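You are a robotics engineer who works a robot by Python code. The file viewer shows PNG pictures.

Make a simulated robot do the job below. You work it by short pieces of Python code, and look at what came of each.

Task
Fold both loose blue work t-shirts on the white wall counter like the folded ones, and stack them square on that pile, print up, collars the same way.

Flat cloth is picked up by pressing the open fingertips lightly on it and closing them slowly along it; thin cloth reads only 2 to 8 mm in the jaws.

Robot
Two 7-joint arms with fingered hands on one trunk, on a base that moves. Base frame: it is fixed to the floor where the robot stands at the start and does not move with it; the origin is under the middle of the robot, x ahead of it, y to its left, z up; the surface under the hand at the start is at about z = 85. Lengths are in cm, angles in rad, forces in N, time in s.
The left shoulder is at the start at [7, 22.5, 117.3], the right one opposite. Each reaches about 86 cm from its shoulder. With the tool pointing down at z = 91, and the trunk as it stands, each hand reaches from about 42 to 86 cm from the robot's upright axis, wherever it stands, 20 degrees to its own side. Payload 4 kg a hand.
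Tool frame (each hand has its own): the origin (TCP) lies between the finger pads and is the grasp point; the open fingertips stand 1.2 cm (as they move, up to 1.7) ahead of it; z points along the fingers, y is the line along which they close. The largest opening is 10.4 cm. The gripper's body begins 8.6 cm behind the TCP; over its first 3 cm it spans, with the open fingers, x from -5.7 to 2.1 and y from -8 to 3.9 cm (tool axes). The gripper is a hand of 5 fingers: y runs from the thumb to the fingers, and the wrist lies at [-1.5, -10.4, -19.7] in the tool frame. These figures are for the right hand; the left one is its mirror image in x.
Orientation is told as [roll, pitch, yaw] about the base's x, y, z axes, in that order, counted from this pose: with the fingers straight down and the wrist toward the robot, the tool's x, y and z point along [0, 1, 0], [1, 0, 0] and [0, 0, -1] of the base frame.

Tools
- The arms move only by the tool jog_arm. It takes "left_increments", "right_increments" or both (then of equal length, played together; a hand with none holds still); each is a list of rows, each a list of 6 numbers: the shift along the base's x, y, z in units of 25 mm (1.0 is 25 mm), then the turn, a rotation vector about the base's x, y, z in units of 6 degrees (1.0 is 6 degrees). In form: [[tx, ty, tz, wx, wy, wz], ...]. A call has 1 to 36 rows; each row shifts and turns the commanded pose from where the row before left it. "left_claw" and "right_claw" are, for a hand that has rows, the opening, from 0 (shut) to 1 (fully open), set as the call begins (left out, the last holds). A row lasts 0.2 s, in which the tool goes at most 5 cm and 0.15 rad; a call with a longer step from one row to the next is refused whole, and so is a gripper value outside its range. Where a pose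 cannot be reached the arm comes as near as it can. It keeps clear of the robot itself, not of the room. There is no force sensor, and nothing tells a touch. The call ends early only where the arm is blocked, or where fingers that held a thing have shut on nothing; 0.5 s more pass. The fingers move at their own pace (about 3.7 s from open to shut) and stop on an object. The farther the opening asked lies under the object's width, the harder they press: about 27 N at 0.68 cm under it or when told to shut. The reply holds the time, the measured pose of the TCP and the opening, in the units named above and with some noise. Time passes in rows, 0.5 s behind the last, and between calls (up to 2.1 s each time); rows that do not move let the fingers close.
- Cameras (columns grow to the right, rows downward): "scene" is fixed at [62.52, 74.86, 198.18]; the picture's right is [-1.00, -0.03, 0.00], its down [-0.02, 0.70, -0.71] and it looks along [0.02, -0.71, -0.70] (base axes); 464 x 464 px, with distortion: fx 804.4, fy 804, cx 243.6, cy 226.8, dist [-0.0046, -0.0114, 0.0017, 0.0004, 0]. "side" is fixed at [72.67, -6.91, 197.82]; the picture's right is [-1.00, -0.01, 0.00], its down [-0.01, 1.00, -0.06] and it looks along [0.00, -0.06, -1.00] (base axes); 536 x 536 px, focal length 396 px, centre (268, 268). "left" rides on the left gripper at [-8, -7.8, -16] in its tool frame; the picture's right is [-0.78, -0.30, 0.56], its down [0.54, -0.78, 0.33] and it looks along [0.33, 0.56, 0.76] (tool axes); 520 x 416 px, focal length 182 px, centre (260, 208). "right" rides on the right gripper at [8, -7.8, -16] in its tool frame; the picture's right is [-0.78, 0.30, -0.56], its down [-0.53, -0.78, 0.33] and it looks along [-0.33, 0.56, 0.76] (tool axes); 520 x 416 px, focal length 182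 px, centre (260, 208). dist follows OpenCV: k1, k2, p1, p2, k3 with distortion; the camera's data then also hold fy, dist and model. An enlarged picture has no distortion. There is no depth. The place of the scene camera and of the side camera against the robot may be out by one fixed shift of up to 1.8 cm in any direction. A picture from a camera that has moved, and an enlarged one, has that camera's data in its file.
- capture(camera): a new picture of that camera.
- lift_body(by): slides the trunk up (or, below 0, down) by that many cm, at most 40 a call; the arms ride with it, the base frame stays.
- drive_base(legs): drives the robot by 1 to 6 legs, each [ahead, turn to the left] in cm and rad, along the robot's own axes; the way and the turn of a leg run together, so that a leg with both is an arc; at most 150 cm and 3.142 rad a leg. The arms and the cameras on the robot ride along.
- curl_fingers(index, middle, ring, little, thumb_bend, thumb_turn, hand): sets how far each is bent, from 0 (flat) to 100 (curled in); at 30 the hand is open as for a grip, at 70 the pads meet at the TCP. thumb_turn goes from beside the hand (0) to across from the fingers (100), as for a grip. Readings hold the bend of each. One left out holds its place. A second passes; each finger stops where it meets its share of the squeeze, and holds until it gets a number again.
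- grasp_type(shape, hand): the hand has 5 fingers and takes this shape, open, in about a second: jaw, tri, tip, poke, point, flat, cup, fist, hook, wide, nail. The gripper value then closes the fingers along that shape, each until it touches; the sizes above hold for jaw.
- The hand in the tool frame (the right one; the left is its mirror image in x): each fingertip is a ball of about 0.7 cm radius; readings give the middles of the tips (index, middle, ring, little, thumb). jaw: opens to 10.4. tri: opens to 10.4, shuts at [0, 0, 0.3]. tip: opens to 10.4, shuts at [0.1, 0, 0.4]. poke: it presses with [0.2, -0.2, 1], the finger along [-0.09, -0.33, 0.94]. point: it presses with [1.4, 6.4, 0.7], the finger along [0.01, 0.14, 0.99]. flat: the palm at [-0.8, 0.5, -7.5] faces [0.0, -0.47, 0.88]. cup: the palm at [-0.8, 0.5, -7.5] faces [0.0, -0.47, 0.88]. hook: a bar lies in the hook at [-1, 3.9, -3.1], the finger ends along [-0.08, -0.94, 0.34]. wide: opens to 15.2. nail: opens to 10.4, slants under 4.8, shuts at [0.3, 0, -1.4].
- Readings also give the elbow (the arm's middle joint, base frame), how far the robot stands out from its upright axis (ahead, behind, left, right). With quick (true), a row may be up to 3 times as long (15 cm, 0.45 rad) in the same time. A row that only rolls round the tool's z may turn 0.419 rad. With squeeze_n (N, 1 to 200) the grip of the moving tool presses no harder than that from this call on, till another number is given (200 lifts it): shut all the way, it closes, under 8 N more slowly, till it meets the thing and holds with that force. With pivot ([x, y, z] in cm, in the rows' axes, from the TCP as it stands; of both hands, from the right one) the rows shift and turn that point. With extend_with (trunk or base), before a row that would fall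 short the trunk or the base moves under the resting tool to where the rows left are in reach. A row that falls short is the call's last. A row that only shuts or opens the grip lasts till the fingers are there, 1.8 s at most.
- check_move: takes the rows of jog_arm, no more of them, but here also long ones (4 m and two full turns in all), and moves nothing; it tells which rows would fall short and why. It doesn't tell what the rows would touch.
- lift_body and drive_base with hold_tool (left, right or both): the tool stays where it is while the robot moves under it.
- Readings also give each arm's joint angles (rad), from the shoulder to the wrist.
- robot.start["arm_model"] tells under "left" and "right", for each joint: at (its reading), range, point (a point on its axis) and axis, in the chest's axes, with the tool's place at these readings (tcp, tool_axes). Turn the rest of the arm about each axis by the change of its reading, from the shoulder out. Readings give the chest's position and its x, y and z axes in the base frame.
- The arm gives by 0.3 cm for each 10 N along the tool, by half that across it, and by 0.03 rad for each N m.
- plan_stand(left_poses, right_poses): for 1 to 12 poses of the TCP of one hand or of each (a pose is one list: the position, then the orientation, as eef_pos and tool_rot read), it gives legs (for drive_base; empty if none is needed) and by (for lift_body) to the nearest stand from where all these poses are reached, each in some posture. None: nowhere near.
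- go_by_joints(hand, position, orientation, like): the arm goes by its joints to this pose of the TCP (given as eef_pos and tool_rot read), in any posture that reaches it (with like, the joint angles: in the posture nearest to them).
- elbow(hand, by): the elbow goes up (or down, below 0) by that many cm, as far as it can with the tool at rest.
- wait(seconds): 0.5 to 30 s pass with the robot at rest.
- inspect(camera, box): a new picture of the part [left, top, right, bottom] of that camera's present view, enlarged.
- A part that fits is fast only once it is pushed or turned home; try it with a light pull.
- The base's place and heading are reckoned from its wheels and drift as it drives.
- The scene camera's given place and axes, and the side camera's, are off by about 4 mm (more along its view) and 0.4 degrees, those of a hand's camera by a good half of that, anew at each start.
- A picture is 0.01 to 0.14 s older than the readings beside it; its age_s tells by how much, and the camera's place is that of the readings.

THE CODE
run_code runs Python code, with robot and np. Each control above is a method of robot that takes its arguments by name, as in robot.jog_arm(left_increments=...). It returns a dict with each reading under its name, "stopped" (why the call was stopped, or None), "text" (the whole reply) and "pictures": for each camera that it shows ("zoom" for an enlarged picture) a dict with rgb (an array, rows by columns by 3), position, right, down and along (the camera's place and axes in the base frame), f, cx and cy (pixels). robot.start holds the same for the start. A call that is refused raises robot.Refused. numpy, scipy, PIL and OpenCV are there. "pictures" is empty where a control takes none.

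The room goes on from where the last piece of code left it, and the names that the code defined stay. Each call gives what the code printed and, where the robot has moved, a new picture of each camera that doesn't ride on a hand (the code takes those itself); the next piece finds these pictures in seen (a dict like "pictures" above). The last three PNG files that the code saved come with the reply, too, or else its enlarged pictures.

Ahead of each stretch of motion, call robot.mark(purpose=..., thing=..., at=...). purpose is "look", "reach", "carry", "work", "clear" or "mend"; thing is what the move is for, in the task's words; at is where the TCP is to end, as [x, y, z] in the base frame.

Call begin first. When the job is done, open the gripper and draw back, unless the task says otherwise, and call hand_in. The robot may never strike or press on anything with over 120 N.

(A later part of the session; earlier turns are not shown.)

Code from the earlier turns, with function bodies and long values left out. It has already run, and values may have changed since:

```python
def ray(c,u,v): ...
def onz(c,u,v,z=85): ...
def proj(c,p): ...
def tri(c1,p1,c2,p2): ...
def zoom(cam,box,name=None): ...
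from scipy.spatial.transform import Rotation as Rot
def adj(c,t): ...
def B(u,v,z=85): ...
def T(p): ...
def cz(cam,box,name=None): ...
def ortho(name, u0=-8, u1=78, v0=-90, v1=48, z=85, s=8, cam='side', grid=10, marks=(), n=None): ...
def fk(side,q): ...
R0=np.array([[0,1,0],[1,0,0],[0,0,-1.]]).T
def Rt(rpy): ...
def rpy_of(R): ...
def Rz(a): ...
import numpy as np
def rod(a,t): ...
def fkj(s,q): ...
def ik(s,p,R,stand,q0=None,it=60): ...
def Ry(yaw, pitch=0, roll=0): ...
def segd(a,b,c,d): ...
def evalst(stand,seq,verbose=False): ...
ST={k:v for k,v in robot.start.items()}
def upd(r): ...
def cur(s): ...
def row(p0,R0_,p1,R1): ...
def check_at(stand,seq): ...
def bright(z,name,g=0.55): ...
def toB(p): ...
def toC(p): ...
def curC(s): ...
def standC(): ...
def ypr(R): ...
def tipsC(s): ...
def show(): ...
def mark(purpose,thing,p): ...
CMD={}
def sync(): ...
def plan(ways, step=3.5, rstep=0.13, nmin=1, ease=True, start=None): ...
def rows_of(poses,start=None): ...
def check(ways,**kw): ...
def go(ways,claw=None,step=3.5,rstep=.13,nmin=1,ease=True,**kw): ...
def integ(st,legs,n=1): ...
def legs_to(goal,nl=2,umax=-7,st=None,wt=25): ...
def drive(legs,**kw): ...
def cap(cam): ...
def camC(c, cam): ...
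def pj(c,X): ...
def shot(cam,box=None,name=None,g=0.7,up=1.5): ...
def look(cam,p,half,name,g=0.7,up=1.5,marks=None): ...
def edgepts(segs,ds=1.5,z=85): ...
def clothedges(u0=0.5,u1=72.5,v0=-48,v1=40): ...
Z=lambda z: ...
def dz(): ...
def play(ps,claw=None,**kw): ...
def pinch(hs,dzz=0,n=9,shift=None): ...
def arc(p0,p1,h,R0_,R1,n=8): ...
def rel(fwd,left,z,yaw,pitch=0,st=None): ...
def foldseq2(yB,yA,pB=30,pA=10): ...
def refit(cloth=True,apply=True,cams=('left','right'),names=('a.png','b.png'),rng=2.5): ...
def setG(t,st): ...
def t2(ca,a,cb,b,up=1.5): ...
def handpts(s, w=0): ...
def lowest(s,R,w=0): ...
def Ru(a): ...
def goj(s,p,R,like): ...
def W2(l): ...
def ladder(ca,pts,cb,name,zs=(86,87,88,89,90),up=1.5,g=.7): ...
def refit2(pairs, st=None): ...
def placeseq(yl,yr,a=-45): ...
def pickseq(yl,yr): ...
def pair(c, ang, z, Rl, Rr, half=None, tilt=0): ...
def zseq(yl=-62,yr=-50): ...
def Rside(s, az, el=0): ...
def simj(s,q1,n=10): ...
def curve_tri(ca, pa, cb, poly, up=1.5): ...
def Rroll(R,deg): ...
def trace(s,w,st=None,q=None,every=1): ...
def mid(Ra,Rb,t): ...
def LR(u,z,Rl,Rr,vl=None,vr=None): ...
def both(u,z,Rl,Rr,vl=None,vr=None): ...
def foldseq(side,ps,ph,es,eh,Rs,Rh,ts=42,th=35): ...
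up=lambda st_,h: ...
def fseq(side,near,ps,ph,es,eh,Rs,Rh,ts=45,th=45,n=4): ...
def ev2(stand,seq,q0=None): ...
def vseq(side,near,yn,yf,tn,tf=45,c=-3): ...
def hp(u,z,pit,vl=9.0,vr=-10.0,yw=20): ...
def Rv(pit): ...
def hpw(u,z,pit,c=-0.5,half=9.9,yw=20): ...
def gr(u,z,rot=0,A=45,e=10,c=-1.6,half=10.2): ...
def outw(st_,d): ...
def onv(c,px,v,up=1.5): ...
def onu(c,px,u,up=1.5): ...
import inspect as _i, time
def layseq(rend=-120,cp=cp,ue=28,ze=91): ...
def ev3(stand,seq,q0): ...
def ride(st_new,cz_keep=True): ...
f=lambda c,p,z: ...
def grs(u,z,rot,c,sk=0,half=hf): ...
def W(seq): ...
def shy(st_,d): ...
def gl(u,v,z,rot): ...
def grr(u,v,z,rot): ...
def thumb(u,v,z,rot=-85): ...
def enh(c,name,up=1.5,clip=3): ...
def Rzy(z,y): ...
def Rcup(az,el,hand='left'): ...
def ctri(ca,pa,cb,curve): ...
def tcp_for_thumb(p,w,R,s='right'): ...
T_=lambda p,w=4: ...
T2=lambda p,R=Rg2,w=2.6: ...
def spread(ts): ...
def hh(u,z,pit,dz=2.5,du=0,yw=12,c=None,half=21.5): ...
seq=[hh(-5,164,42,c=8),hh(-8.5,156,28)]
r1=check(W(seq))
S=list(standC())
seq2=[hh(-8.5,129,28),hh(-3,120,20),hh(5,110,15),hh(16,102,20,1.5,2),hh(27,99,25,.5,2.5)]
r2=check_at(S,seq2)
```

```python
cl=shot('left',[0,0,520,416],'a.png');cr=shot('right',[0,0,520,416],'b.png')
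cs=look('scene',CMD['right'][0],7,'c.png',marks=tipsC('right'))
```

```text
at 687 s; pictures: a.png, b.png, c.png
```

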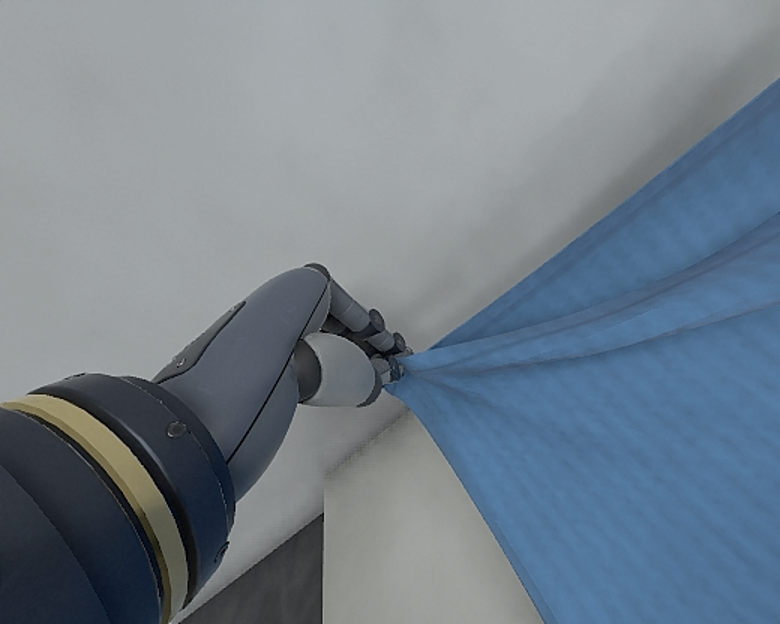

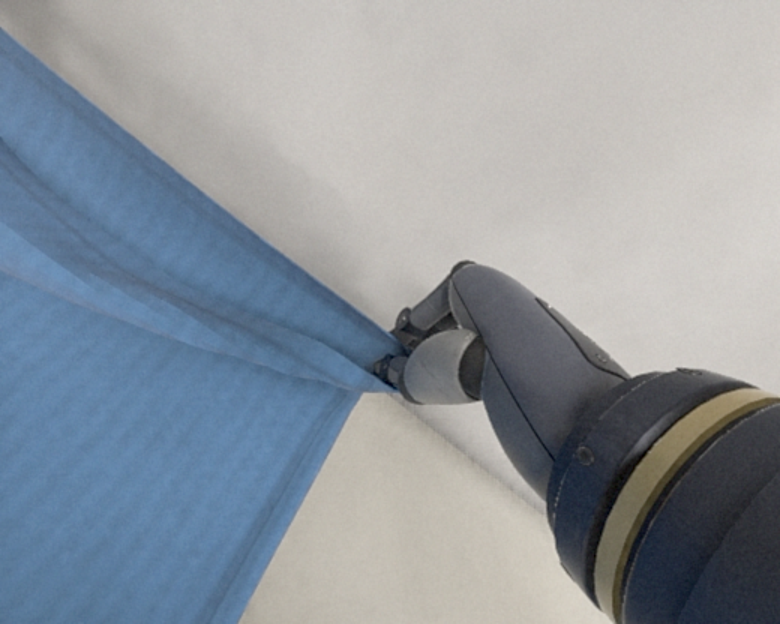

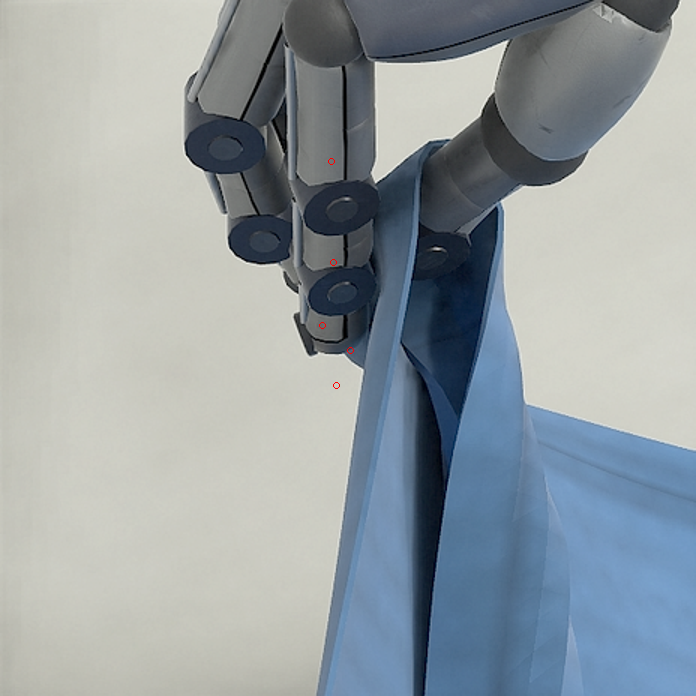

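```python
f=lambda c,p,z:np.round(onz(c,p[0]/1.5,p[1]/1.5,z),2)
print(f(cl,(324,487),85),f(cl,(324,620),85),f(cl,(405,414),85),f(cr,(430,428),85),f(cr,(540,512),85))
ti=tipsC('right')[0];print(ti,f(cs,(336,327),ti[2]))
c2=look('side',CMD['left'][0],7,'a.png',marks=tipsC('left'))
c3=look('side',CMD['right'][0],7,'b.png',marks=tipsC('right'))
```

```text
[70.32 42.7  85.  ] [57.89 42.23 85.  ] [71.91 28.1  85.  ] [ 73.13 -38.42  85.  ] [ 73.82 -62.17  85.  ]
[ 60.59 -21.8   98.37] [ 60.73 -23.43  98.37]
at 687 s; pictures: a.png, b.png
```

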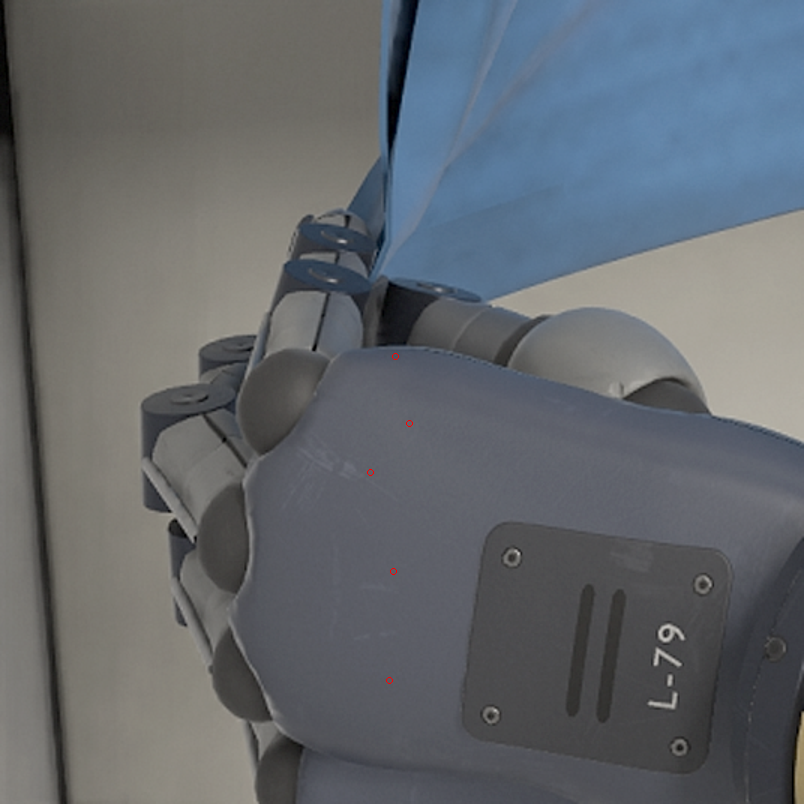

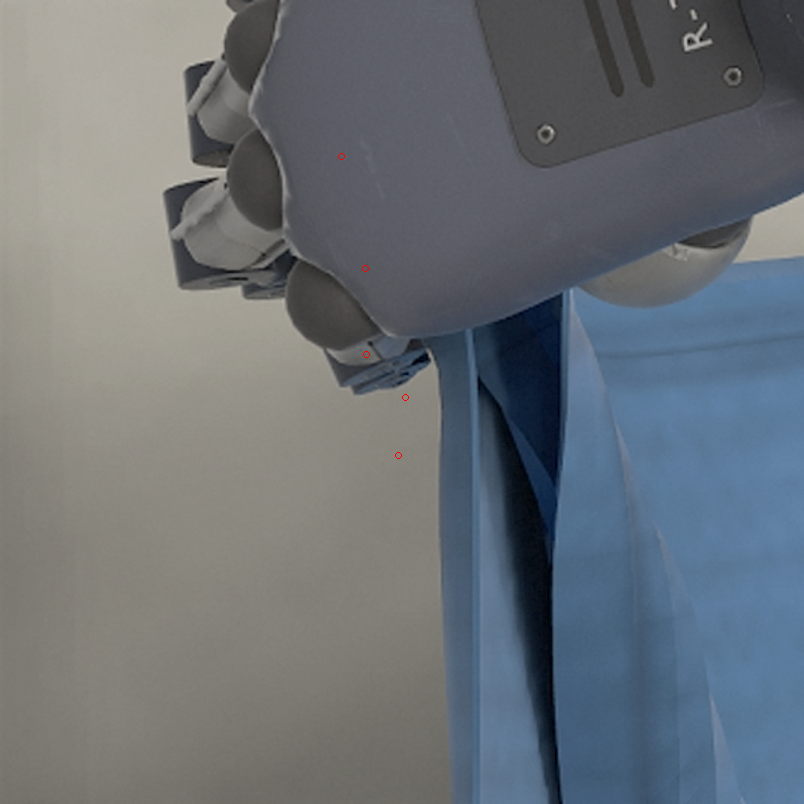

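```python
tl=tipsC('left')[0]
pairs=[(tl,f(c2,(336,245),tl[2])),(ti,(60.78,-23.55)),((71.91,28.1),(73.3,26.1)),((73.13,-38.42),(73.3,-40.4)),((73.82,-62.17),(73.3,-64.1)),((57.89,42.23),(59.3,40.6))]
print(pairs[0]);refit2(pairs);sync();show()
raw=ortho('a.png',-5,74,-36,32,z=85.3,s=11,grid=5)
```

```text
(array([62.82, 19.67, 98.81]), array([63.71, 17.64, 98.81]))
refit2 [ 0.67 -0.48] -1.0235595271457025 [ 0.15  0.21  0.11 -0.03 -0.21  0.02 -0.17 -0.01  0.09 -0.07  0.03 -0.11]
t 686.4 stopped None stand [-11.53  -2.13   0.41 114.95]
  left [63.63 18.67 99.09] [-12.53  24.98   0.4 ] w 0.0 q [1.23, 0.681, -1.091, 1.41, 0.744, -0.803, 0.576]
  right [ 60.58 -24.32  98.55] [11.42 24.69  0.11] w 0.0 q [1.213, 0.817, -1.126, 1.559, 0.737, -0.805, 0.668]
at 687 s; pictures: a.png
```

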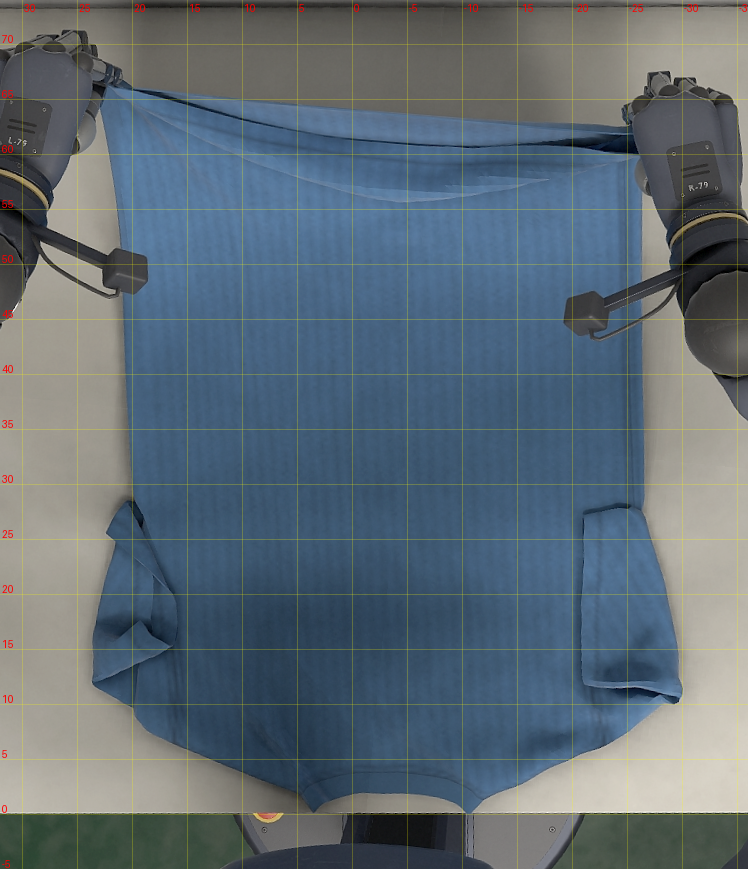

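```python
wl=[((65.4,18.7,95),Ry(-10,22)),((66.8,18.8,90.5),Ry(-6,20)),((67.3,18.8,86.9),Ry(-3,18))]
wr=[((62.6,-24.4,94.6),Ry(9,22)),((64.3,-24.5,90.3),Ry(6,18)),((64.9,-24.5,86.9),Ry(3,15))]
ww={'left':wl,'right':wr}
r=check(ww);print(r)
if 'every' in r:
    go(ww,step=1.6);show()
    raw=ortho('a.png',40,74,-36,32,z=85.3,s=11,grid=5)
    cs=shot('scene',[0,230,200,464],'b.png')
    cr=look('right',(65,-20,86),10,'c.png')
```

```text
every row is in reach
t 689.2 stopped None stand [-11.52  -2.12   0.41 115.03]
  left [67.23 18.8  87.07] [-3.08 18.22  0.11] w 0.0 q [1.133, 0.464, -1.11, 1.052, 0.572, -0.745, 0.672]
  right [ 64.83 -24.47  87.  ] [ 3.05 15.13 -0.11] w 0.0 q [1.159, 0.585, -1.194, 1.169, 0.668, -0.785, 0.7]
at 690 s; pictures: scene, side, a.png, b.png, c.png
```

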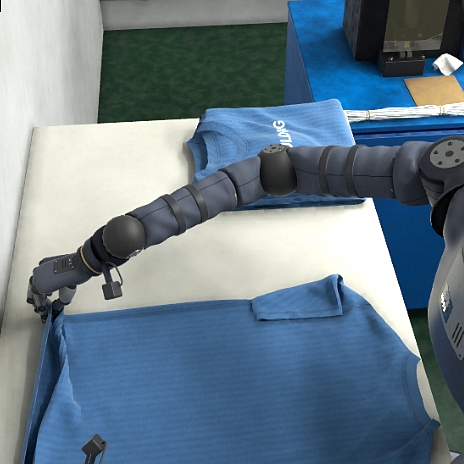

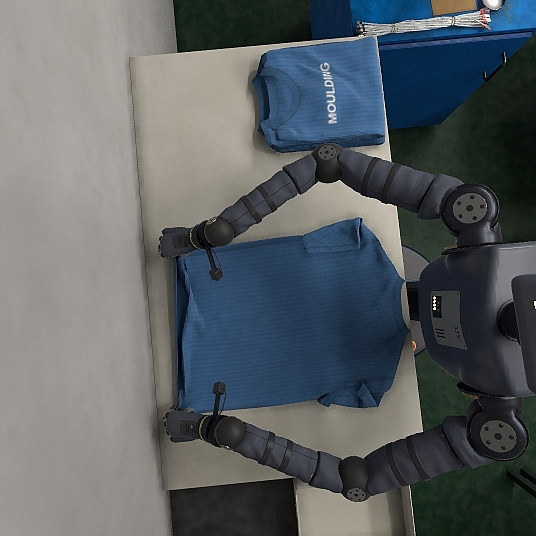

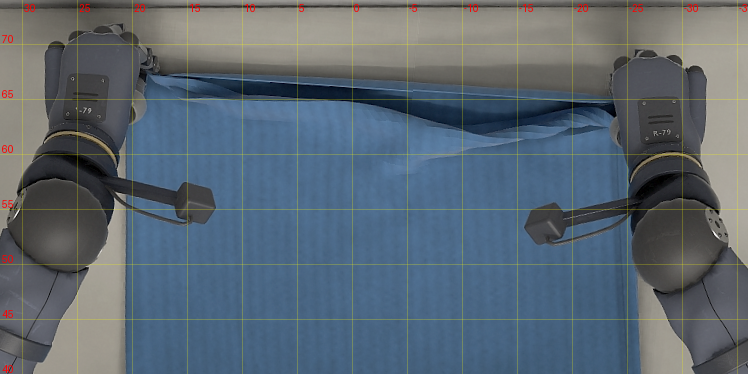

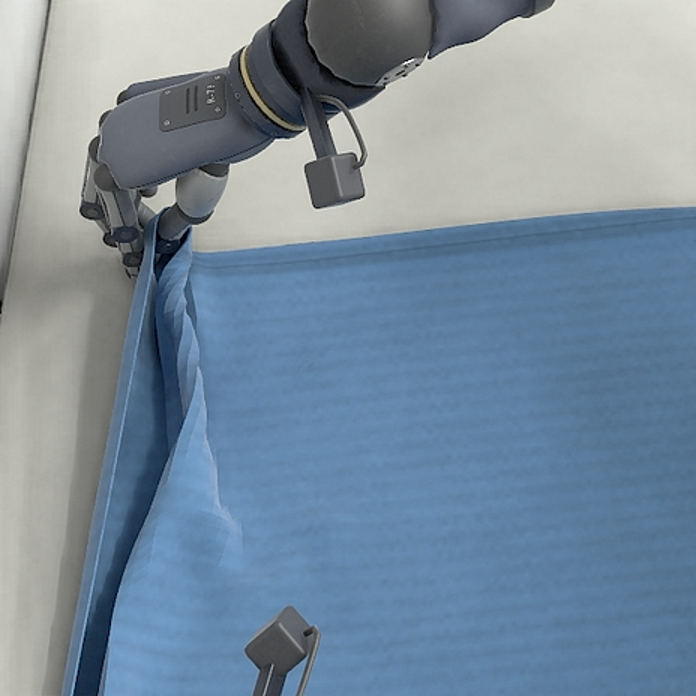

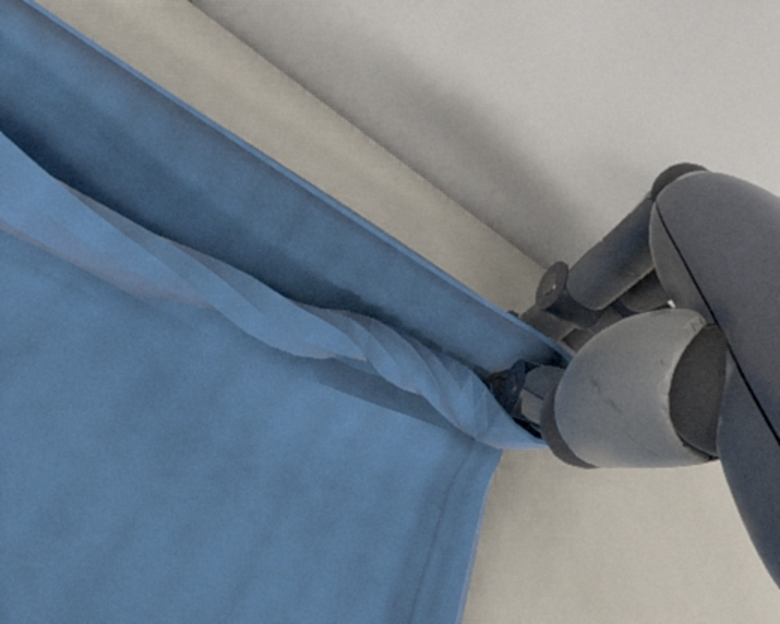

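```python
mark('clear','hem of t-shirt 2',(66,-25,93))
Rl=CMD['left'][1];Rr=CMD['right'][1]
go({'left':[((67.6,18.9,87.0),Ry(-3,22))],'right':[((65.8,-24.6,87),Rr)]},claw={'left':2.2,'right':2.2},nmin=4)
go({'left':[((68.6,19.6,87.3),Ry(-3,28)),((68.4,20,89.5),Ry(-3,28)),((66.5,20,93),Ry(-6,25))],
    'right':[((68.4,-24.8,87.3),Ry(3,24)),((68.8,-25,90),Ry(3,27)),((66.5,-25,94),Ry(6,25))]},step=1.2)
show()
raw=ortho('a.png',40,74,-36,32,z=85.3,s=11,grid=5)
cs=shot('scene',[0,230,200,464],'b.png')
cl=look('left',(66,10,86),12,'c.png')
```

```text
t 693.8 stopped None stand [-11.52  -2.12   0.41 114.92]
  left [66.43 20.08 93.1 ] [-6.17 24.98  0.11] w 2.36 q [1.169, 0.599, -1.124, 1.246, 0.572, -0.717, 0.712]
  right [ 66.37 -25.07  94.05] [ 6.03 25.21 -0.11] w 2.14 q [1.201, 0.654, -1.161, 1.264, 0.621, -0.702, 0.71]
at 695 s; pictures: scene, side, a.png, b.png, c.png
```

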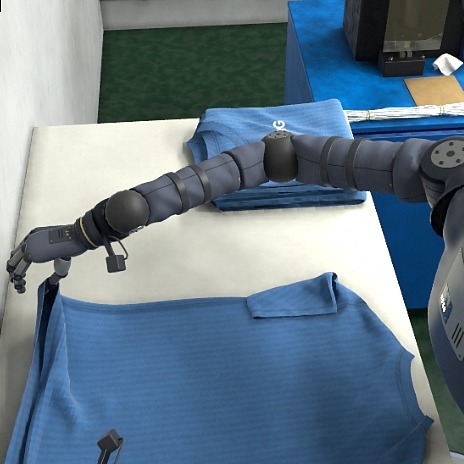

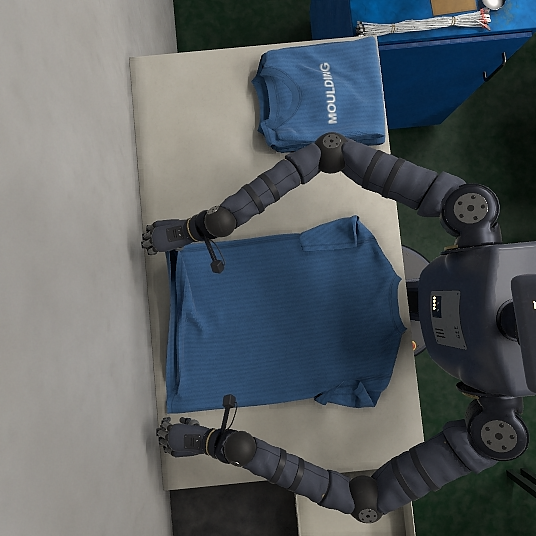

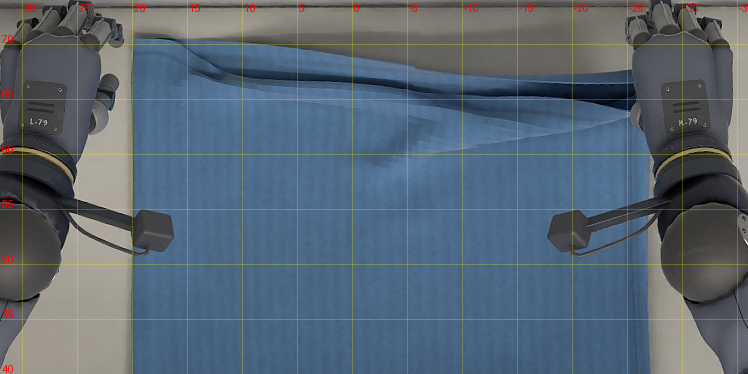

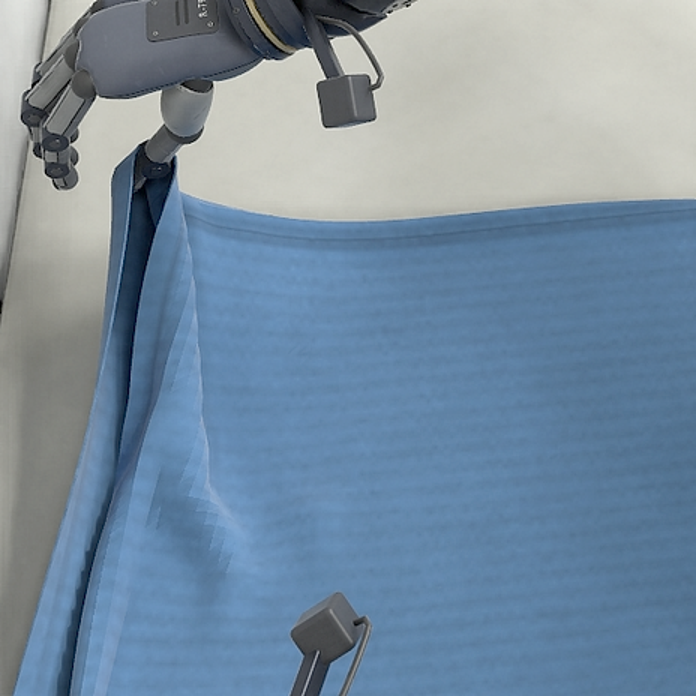

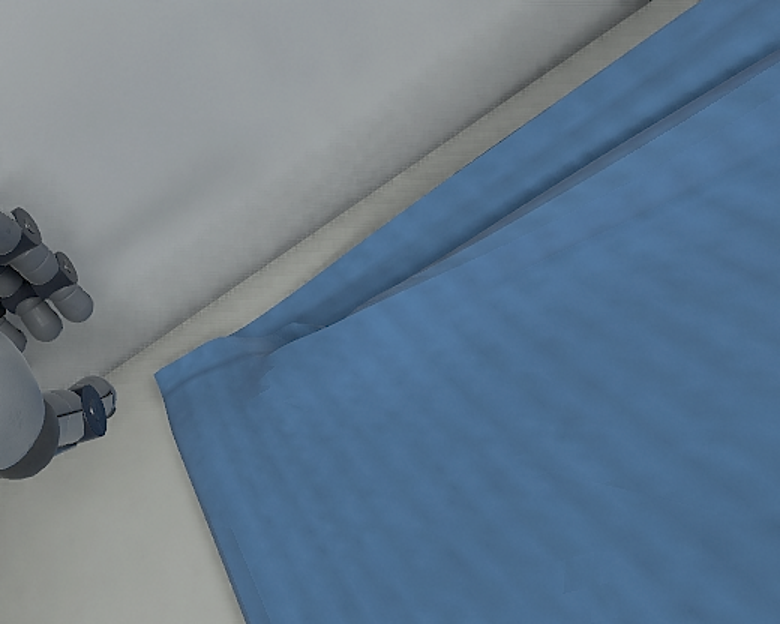

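```python
print(Ru(35)@Ry(6,5)[:,2])
wr=[((66.8,-24.5,92.5),Ru(22)@Ry(6,10)),((67,-24,93),Ru(40)@Ry(6,2)),((66,-27,99),Ru(40)@Ry(10,5))]
r=check({'right':wr});print(r);trace('right',{'right':wr})
if 'every' in r:
    go({'right':wr},step=1.6,rstep=.1);show()
    raw=ortho('a.png',-5,74,-36,32,z=85.3,s=11,grid=5)
    cs=shot('scene',[0,230,200,464],'b.png')
    cr=look('right',(66,-18,86),11,'c.png')
```

```text
[ 0.09  0.58 -0.81]
every row is in reach
[ 66.5 -24.9  93.6] 0.0 [ 1.21  0.65 -1.16  1.23  0.72 -0.69  0.67] elb [ 21.7 -42.8 106. ] wr [ 49.5 -29.1 107.5]
[ 66.6 -24.8  93. ] 0.0 [ 1.23  0.63 -1.16  1.15  0.93 -0.67  0.56] elb [ 22.1 -42.5 106.3] wr [ 50.8 -30.7 107.6]
[ 66.7 -24.7  92.6] 0.0 [ 1.24  0.61 -1.14  1.05  1.15 -0.68  0.42] elb [ 22.5 -41.9 106.6] wr [ 52.1 -32.3 107.7]
[ 66.8 -24.5  92.5] 0.0 [ 1.24  0.58 -1.1   0.93  1.35 -0.72  0.28] elb [ 23.1 -40.9 106.6] wr [ 53.4 -33.9 107.7]
[ 66.9 -24.3  92.6] 0.0 [ 1.24  0.54 -1.03  0.81  1.54 -0.77  0.12] elb [ 23.7 -39.8 106.3] wr [ 54.5 -35.8 107.2]
[ 67.  -24.   92.8] 0.0 [ 1.24  0.48 -0.95  0.66  1.68 -0.85 -0.03] elb [ 24.5 -38.3 106.4] wr [ 55.5 -37.5 106.5]
[ 66.8 -24.7  94.5] 0.0 [ 1.25  0.49 -0.9   0.62  1.75 -0.89 -0.1 ] elb [ 24.5 -38.4 106.7] wr [ 55.5 -39.2 107.1]
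[ 66.3 -26.2  97.5] 0.0 [ 1.26  0.55 -0.88  0.7   1.76 -0.91 -0.08] elb [ 23.8 -40.2 107.4] wr [ 54.7 -40.9 109.7]
[ 66. -27.  99.] 0.0 [ 1.27  0.57 -0.88  0.72  1.76 -0.93 -0.08] elb [ 23.4 -41.  107.8] wr [ 54.3 -41.8 111. ]
t 697.8 stopped None stand [-11.52  -2.12   0.41 114.92]
  left [66.45 20.04 93.06] [-6.17 24.98 -0.  ] w 2.36 q [1.169, 0.599, -1.124, 1.244, 0.574, -0.716, 0.71]
  right [ 65.91 -27.08  99.06] [ 4.43 10.31 39.71] w 2.12 q [1.262, 0.555, -0.808, 0.707, 1.702, -0.956, -0.089]
at 698 s; pictures: scene, side, a.png, b.png, c.png
```

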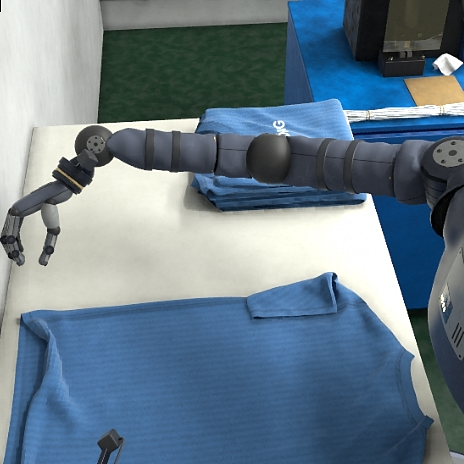

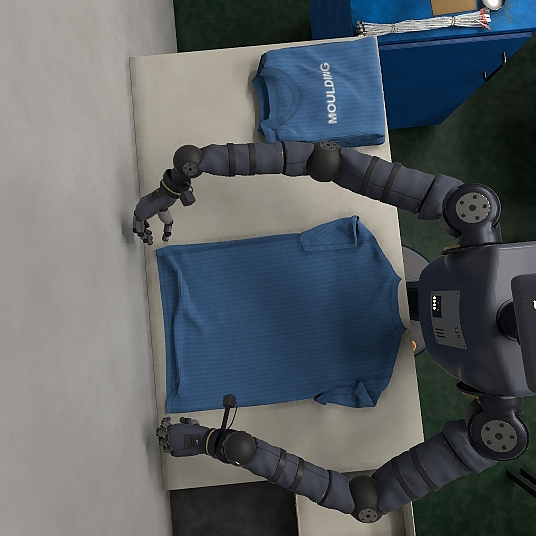

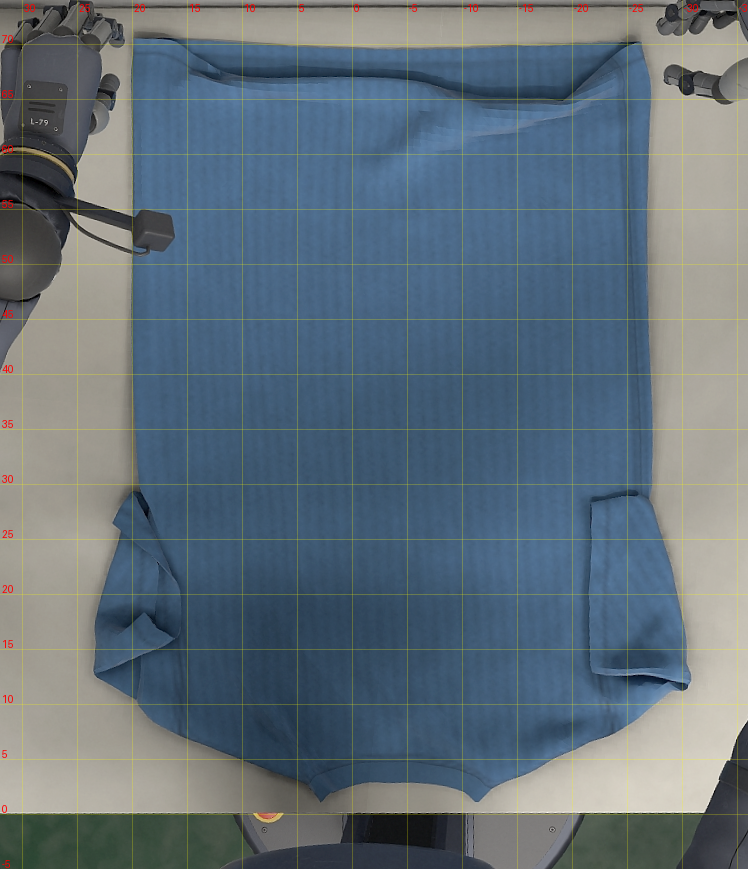

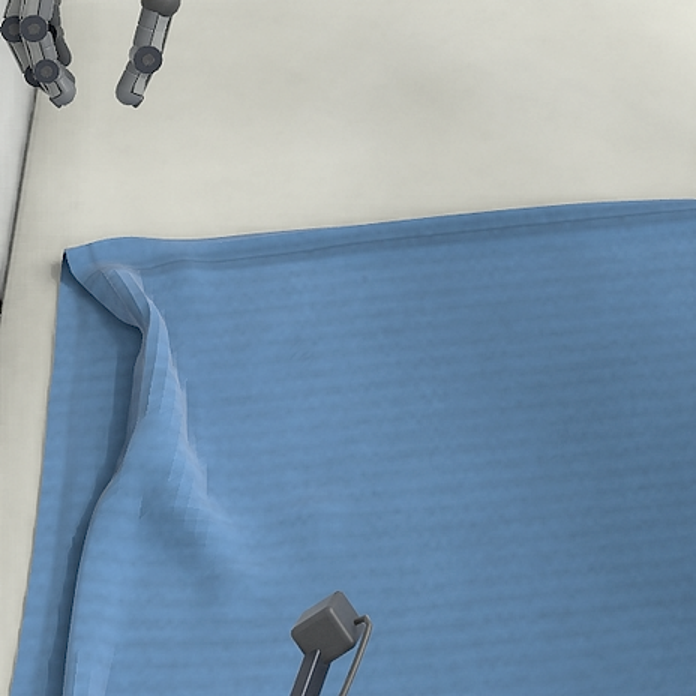

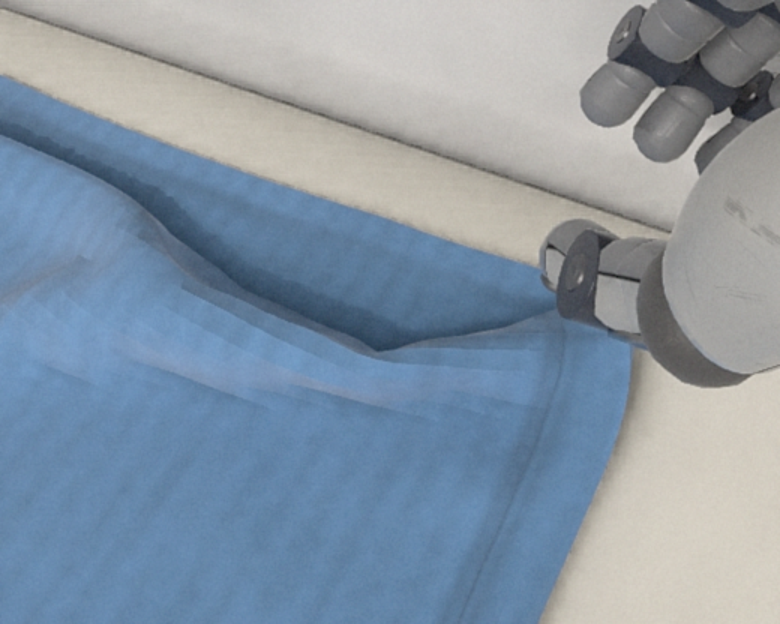

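```python
cr=look('right',(63,-8,86.5),12,'a.png');enh(cr,'a.png',clip=2.5)
cs=look('scene',(63,-8,86.5),11,'b.png');enh(cs,'b.png',clip=2.5)
c2=look('side',(63,-8,86.5),14,'c.png');enh(c2,'c.png',clip=2.5)
```

```text
at 698 s; pictures: a.png, b.png, c.png
```

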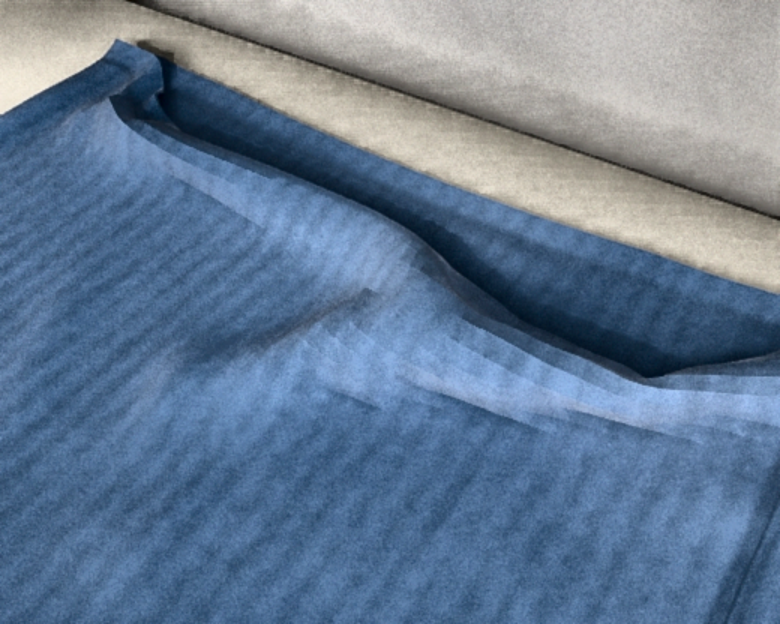

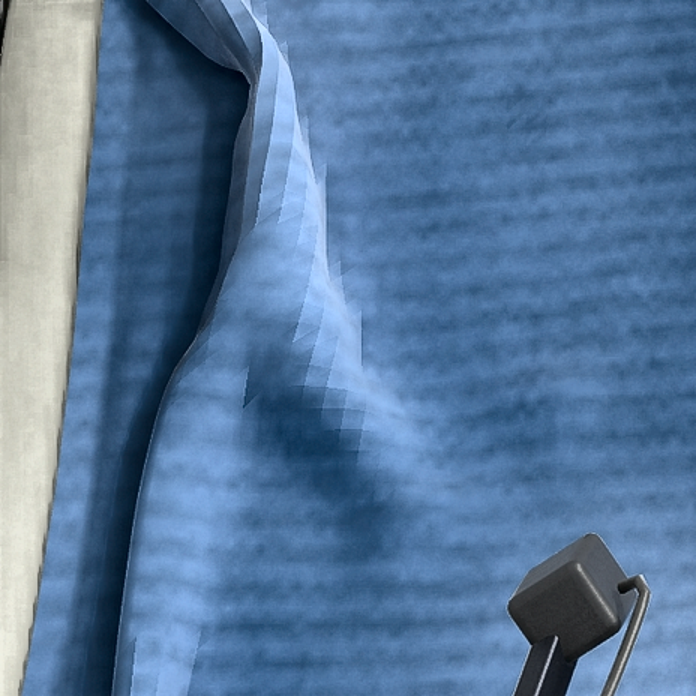

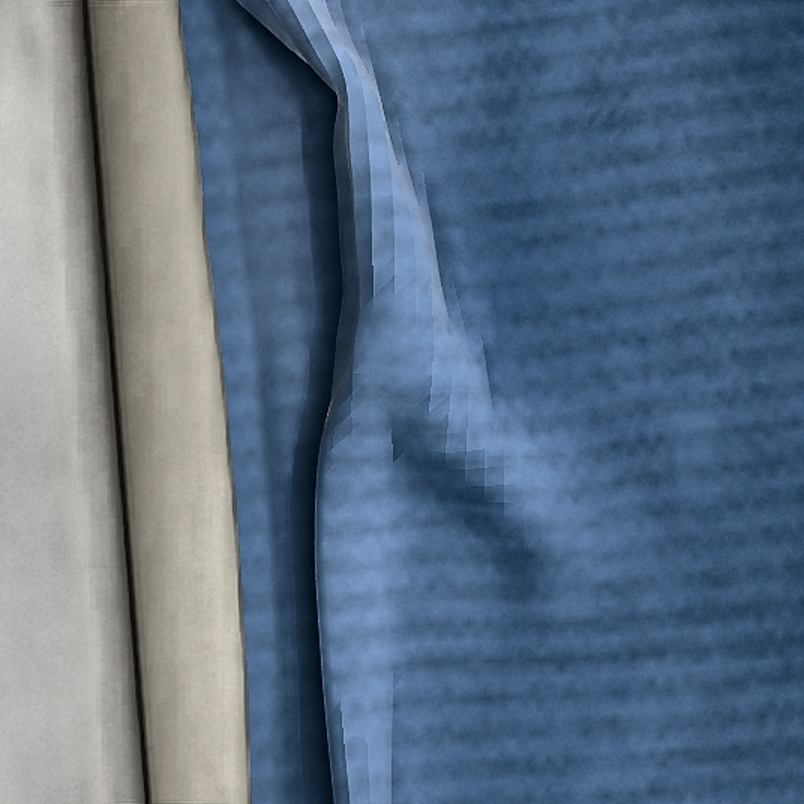

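```python
print('notch',t2(cs,(245,405),c2,(393,460)),t2(cr,(375,290),c2,(393,460)),t2(cr,(375,290),cs,(245,405)))
print('twist',t2(cs,(252,78),c2,(338,93)),t2(cr,(650,377),c2,(338,93)))
print('crest',t2(cs,(195,340),c2,(330,410)),t2(cs,(260,345),c2,(400,400)))
print('hump',t2(cs,(360,315),c2,(485,345)),t2(cs,(297,338),c2,(432,378)),t2(cs,(258,210),c2,(372,265)))
for p in[(432,378),(400,330),(440,440)]:print(f(c2,p,87.5))
```

```text
notch (array([63.6, -6.2, 86.4]), np.float64(0.01)) (array([63.7, -6.1, 86. ]), np.float64(0.02)) (array([63.7, -6.3, 86.2]), np.float64(0.0))
twist (array([ 64.5, -19.1,  86.4]), np.float64(0.04)) (array([ 64.3, -19. ,  87.2]), np.float64(0.06))
crest (array([65.3, -8.1, 87.3]), np.float64(0.23)) (array([63.2, -8.2, 86.6]), np.float64(0.14))
hump (array([60.3, -9.8, 85.5]), np.float64(0.17)) (array([62.2, -8.8, 85.9]), np.float64(0.17)) (array([ 63.6, -13. ,  87.3]), np.float64(0.06))
[61.82 -8.88 87.5 ]
[ 62.78 -10.64  87.5 ]
[61.72 -6.73 87.5 ]
at 698 s; pictures: none, as the robot has not moved
```

```python
Rt=Rv(22)@Ry(72)
print(lowest('right',Rt,4),lowest('right',Rt,0))
pt=np.array([62.6,-9.8,86.95])
wr=[(pt+[0,-3,6],mid(CMD['right'][1],Rt,.85)),(pt+Z(2.2),Rt),(pt,Rt)]
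r=check({'right':wr+[(pt+[-1,1,9],Rt)]});print(r)
if 'every' in r:
    mark('work','smooth the hem of t-shirt 2',pt)
    go({'right':wr},claw={'right':4.2},step=2.2,rstep=.12)
    print(tipsC('right'))
    pinch(['right'],n=8)
    go({'right':[(pt+[-.5,1,5],Rt)]},step=1.5);show()
    cs=look('scene',(63,-8,88),14,'a.png');cl=look('left',(65,-6,88),12,'b.png');c2=look('side',(63,-4,86.5),26,'c.png')
```

```text
(np.float64(-1.3), 4) (np.float64(-1.2), 0)
every row is in reach
Traceback (most recent call last):
  File "code278", line 9, in <module>
    print(tipsC('right'))
          ~~~~~^^^^^^^^^
  File "code14", line 18, in tipsC
    p,R=curC(s);return p+np.array(ST[s+'_fingertips'])@R.T
        ~~~~^^^
  File "code14", line 12, in curC
    p,R=cur(s);return toC(p),Rz(-G['th'])@R
        ~~~^^^
  File "code11", line 7, in cur
    def cur(s): return np.array(ST[s+'_eef_pos'],float),Rt(ST[s+'_tool_rot'])
                                                        ~~^^^^^^^^^^^^^^^^^^^
TypeError: 'numpy.ndarray' object is not callable
at 701 s; pictures: scene, side
```

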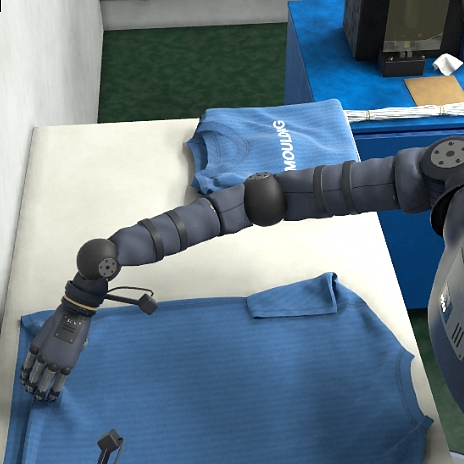

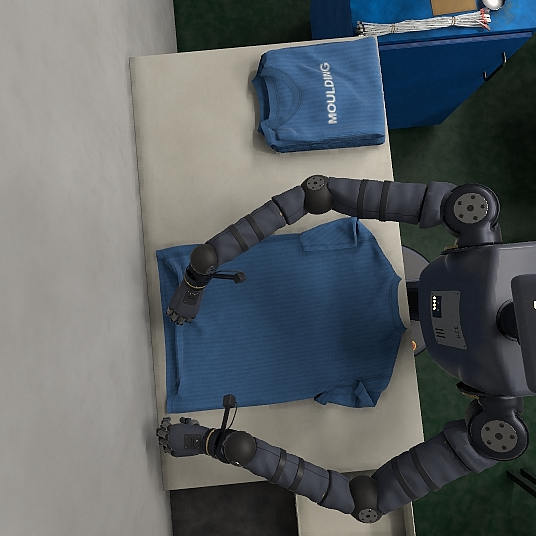

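```python
Rtent=Rt.copy()
def Rt(rpy):return Rot.from_euler('xyz',rpy).as_matrix()@R0
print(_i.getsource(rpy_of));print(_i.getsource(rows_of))
print(rpy_of(Rt([.3,-.4,.9])))
show();print(CMD['right'][0],ypr(CMD['right'][1]));print(tipsC('right'))
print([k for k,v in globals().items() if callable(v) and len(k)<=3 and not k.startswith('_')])
```

```text
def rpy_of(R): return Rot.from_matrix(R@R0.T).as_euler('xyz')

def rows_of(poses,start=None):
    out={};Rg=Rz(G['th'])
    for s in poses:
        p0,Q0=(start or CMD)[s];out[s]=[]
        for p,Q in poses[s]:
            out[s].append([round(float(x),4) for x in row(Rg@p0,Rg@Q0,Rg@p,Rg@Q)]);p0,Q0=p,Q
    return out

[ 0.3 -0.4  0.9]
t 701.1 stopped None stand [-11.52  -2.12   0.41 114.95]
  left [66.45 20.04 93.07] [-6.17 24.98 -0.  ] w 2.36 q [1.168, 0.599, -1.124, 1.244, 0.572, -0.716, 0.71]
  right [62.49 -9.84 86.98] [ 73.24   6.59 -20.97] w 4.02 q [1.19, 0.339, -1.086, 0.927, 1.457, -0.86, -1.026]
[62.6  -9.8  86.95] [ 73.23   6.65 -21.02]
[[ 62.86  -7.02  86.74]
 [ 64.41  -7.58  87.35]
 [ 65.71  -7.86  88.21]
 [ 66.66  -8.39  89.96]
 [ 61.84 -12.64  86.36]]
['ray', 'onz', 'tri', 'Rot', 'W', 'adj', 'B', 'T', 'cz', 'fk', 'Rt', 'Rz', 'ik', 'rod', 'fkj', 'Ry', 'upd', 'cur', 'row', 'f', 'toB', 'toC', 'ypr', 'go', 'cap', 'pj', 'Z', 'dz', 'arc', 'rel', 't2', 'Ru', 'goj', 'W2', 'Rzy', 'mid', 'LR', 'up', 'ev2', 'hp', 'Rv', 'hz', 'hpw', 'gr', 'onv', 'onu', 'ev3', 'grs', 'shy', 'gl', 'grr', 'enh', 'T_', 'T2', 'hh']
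at 701 s; pictures: none, as the robot has not moved
```

```python
pinch(['right'],n=8)
go({'right':[(pt+[-.5,1,5],Rtent)]},step=1.5);show()
cs=look('scene',(63,-8,88),14,'a.png');cl=look('left',(65,-6,88),12,'b.png');c2=look('side',(63,-4,86.5),26,'c.png')
```

```text
t 706.4 stopped None stand [-11.52  -2.12   0.41 114.95]
  left [66.46 20.04 93.06] [-6.17 24.98 -0.  ] w 2.36 q [1.168, 0.599, -1.124, 1.244, 0.572, -0.716, 0.71]
  right [62.   -8.87 91.97] [ 73.24   6.59 -20.97] w 0.0 q [1.255, 0.356, -1.082, 1.011, 1.422, -0.929, -0.911]
at 706 s; pictures: scene, side, a.png, b.png, c.png
```

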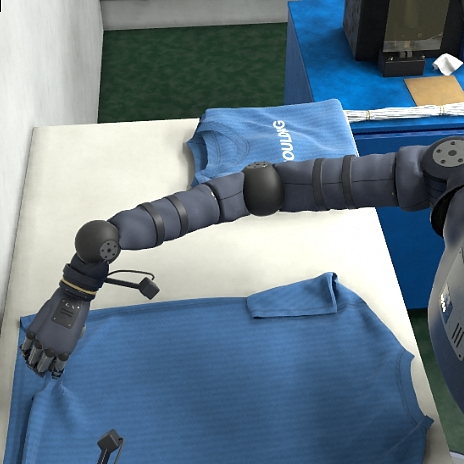

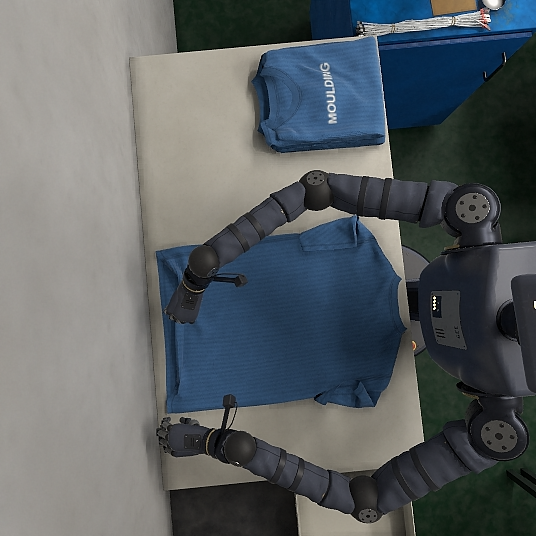

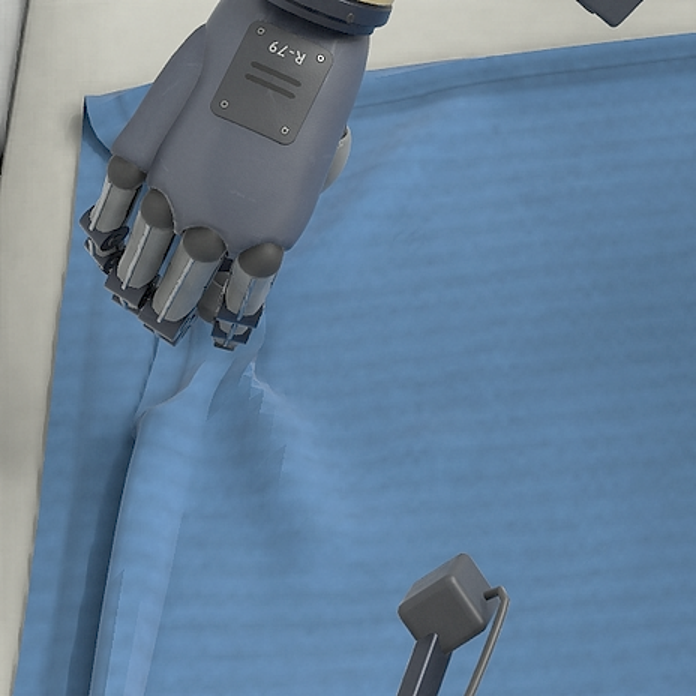

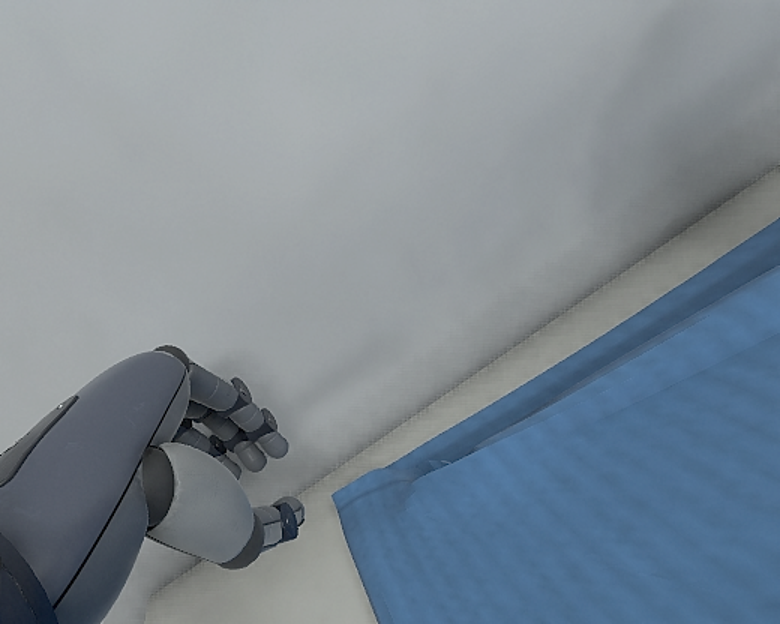

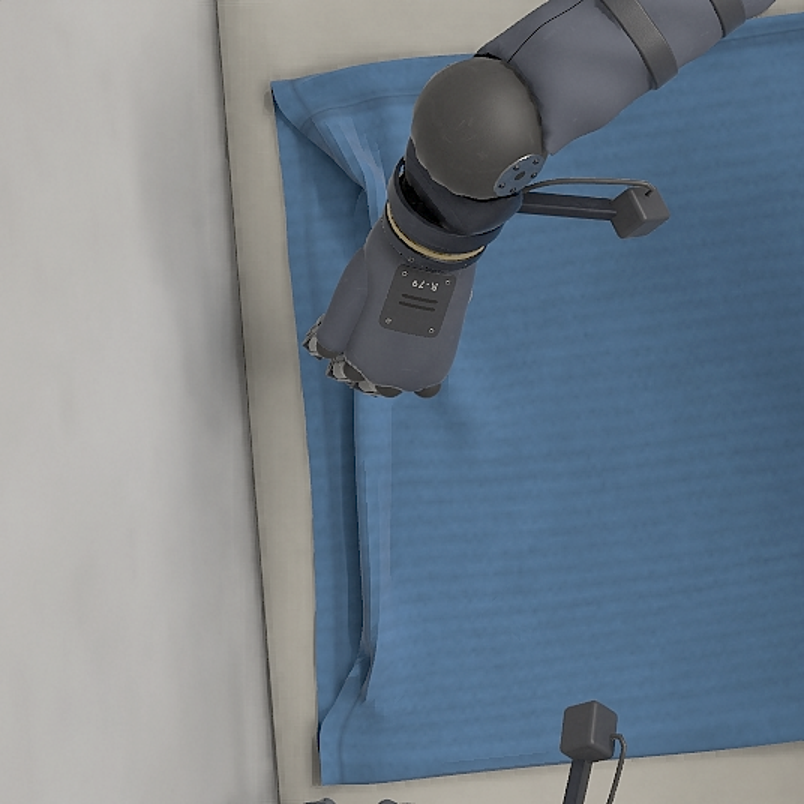

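```python
cr=look('right',(62,-9,89.5),8,'a.png')
print(ST['right_fingertips'],ST['right_bend'])
```

```text
[[0.82, 0.39, 0.53], [-1.22, 0.45, 0.33], [-2.73, 0.33, -0.02], [-4.3, 0.61, -1.2], [-0.1, -0.33, 0.07]] [70.0, 70.0, 71.0, 71.0, 72.0, 100.0]
at 706 s; pictures: a.png
```

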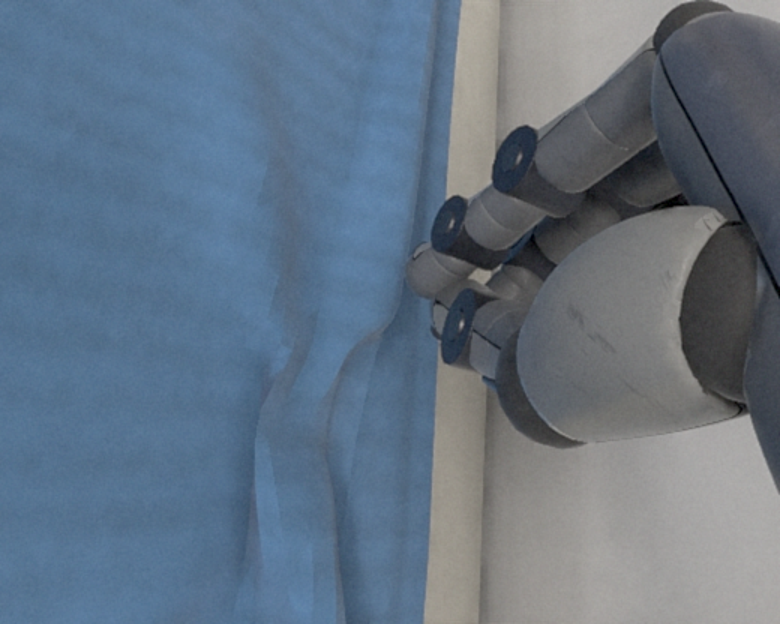

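```python
cr=look('right',(64,-13,86),6,'a.png');enh(cr,'a.png',clip=3)
cs=look('scene',(65,-4,86),8,'b.png');enh(cs,'b.png',clip=3)
c2=look('side',(65,5,86),14,'c.png');enh(c2,'c.png',clip=3)
```

```text
at 706 s; pictures: a.png, b.png, c.png
```

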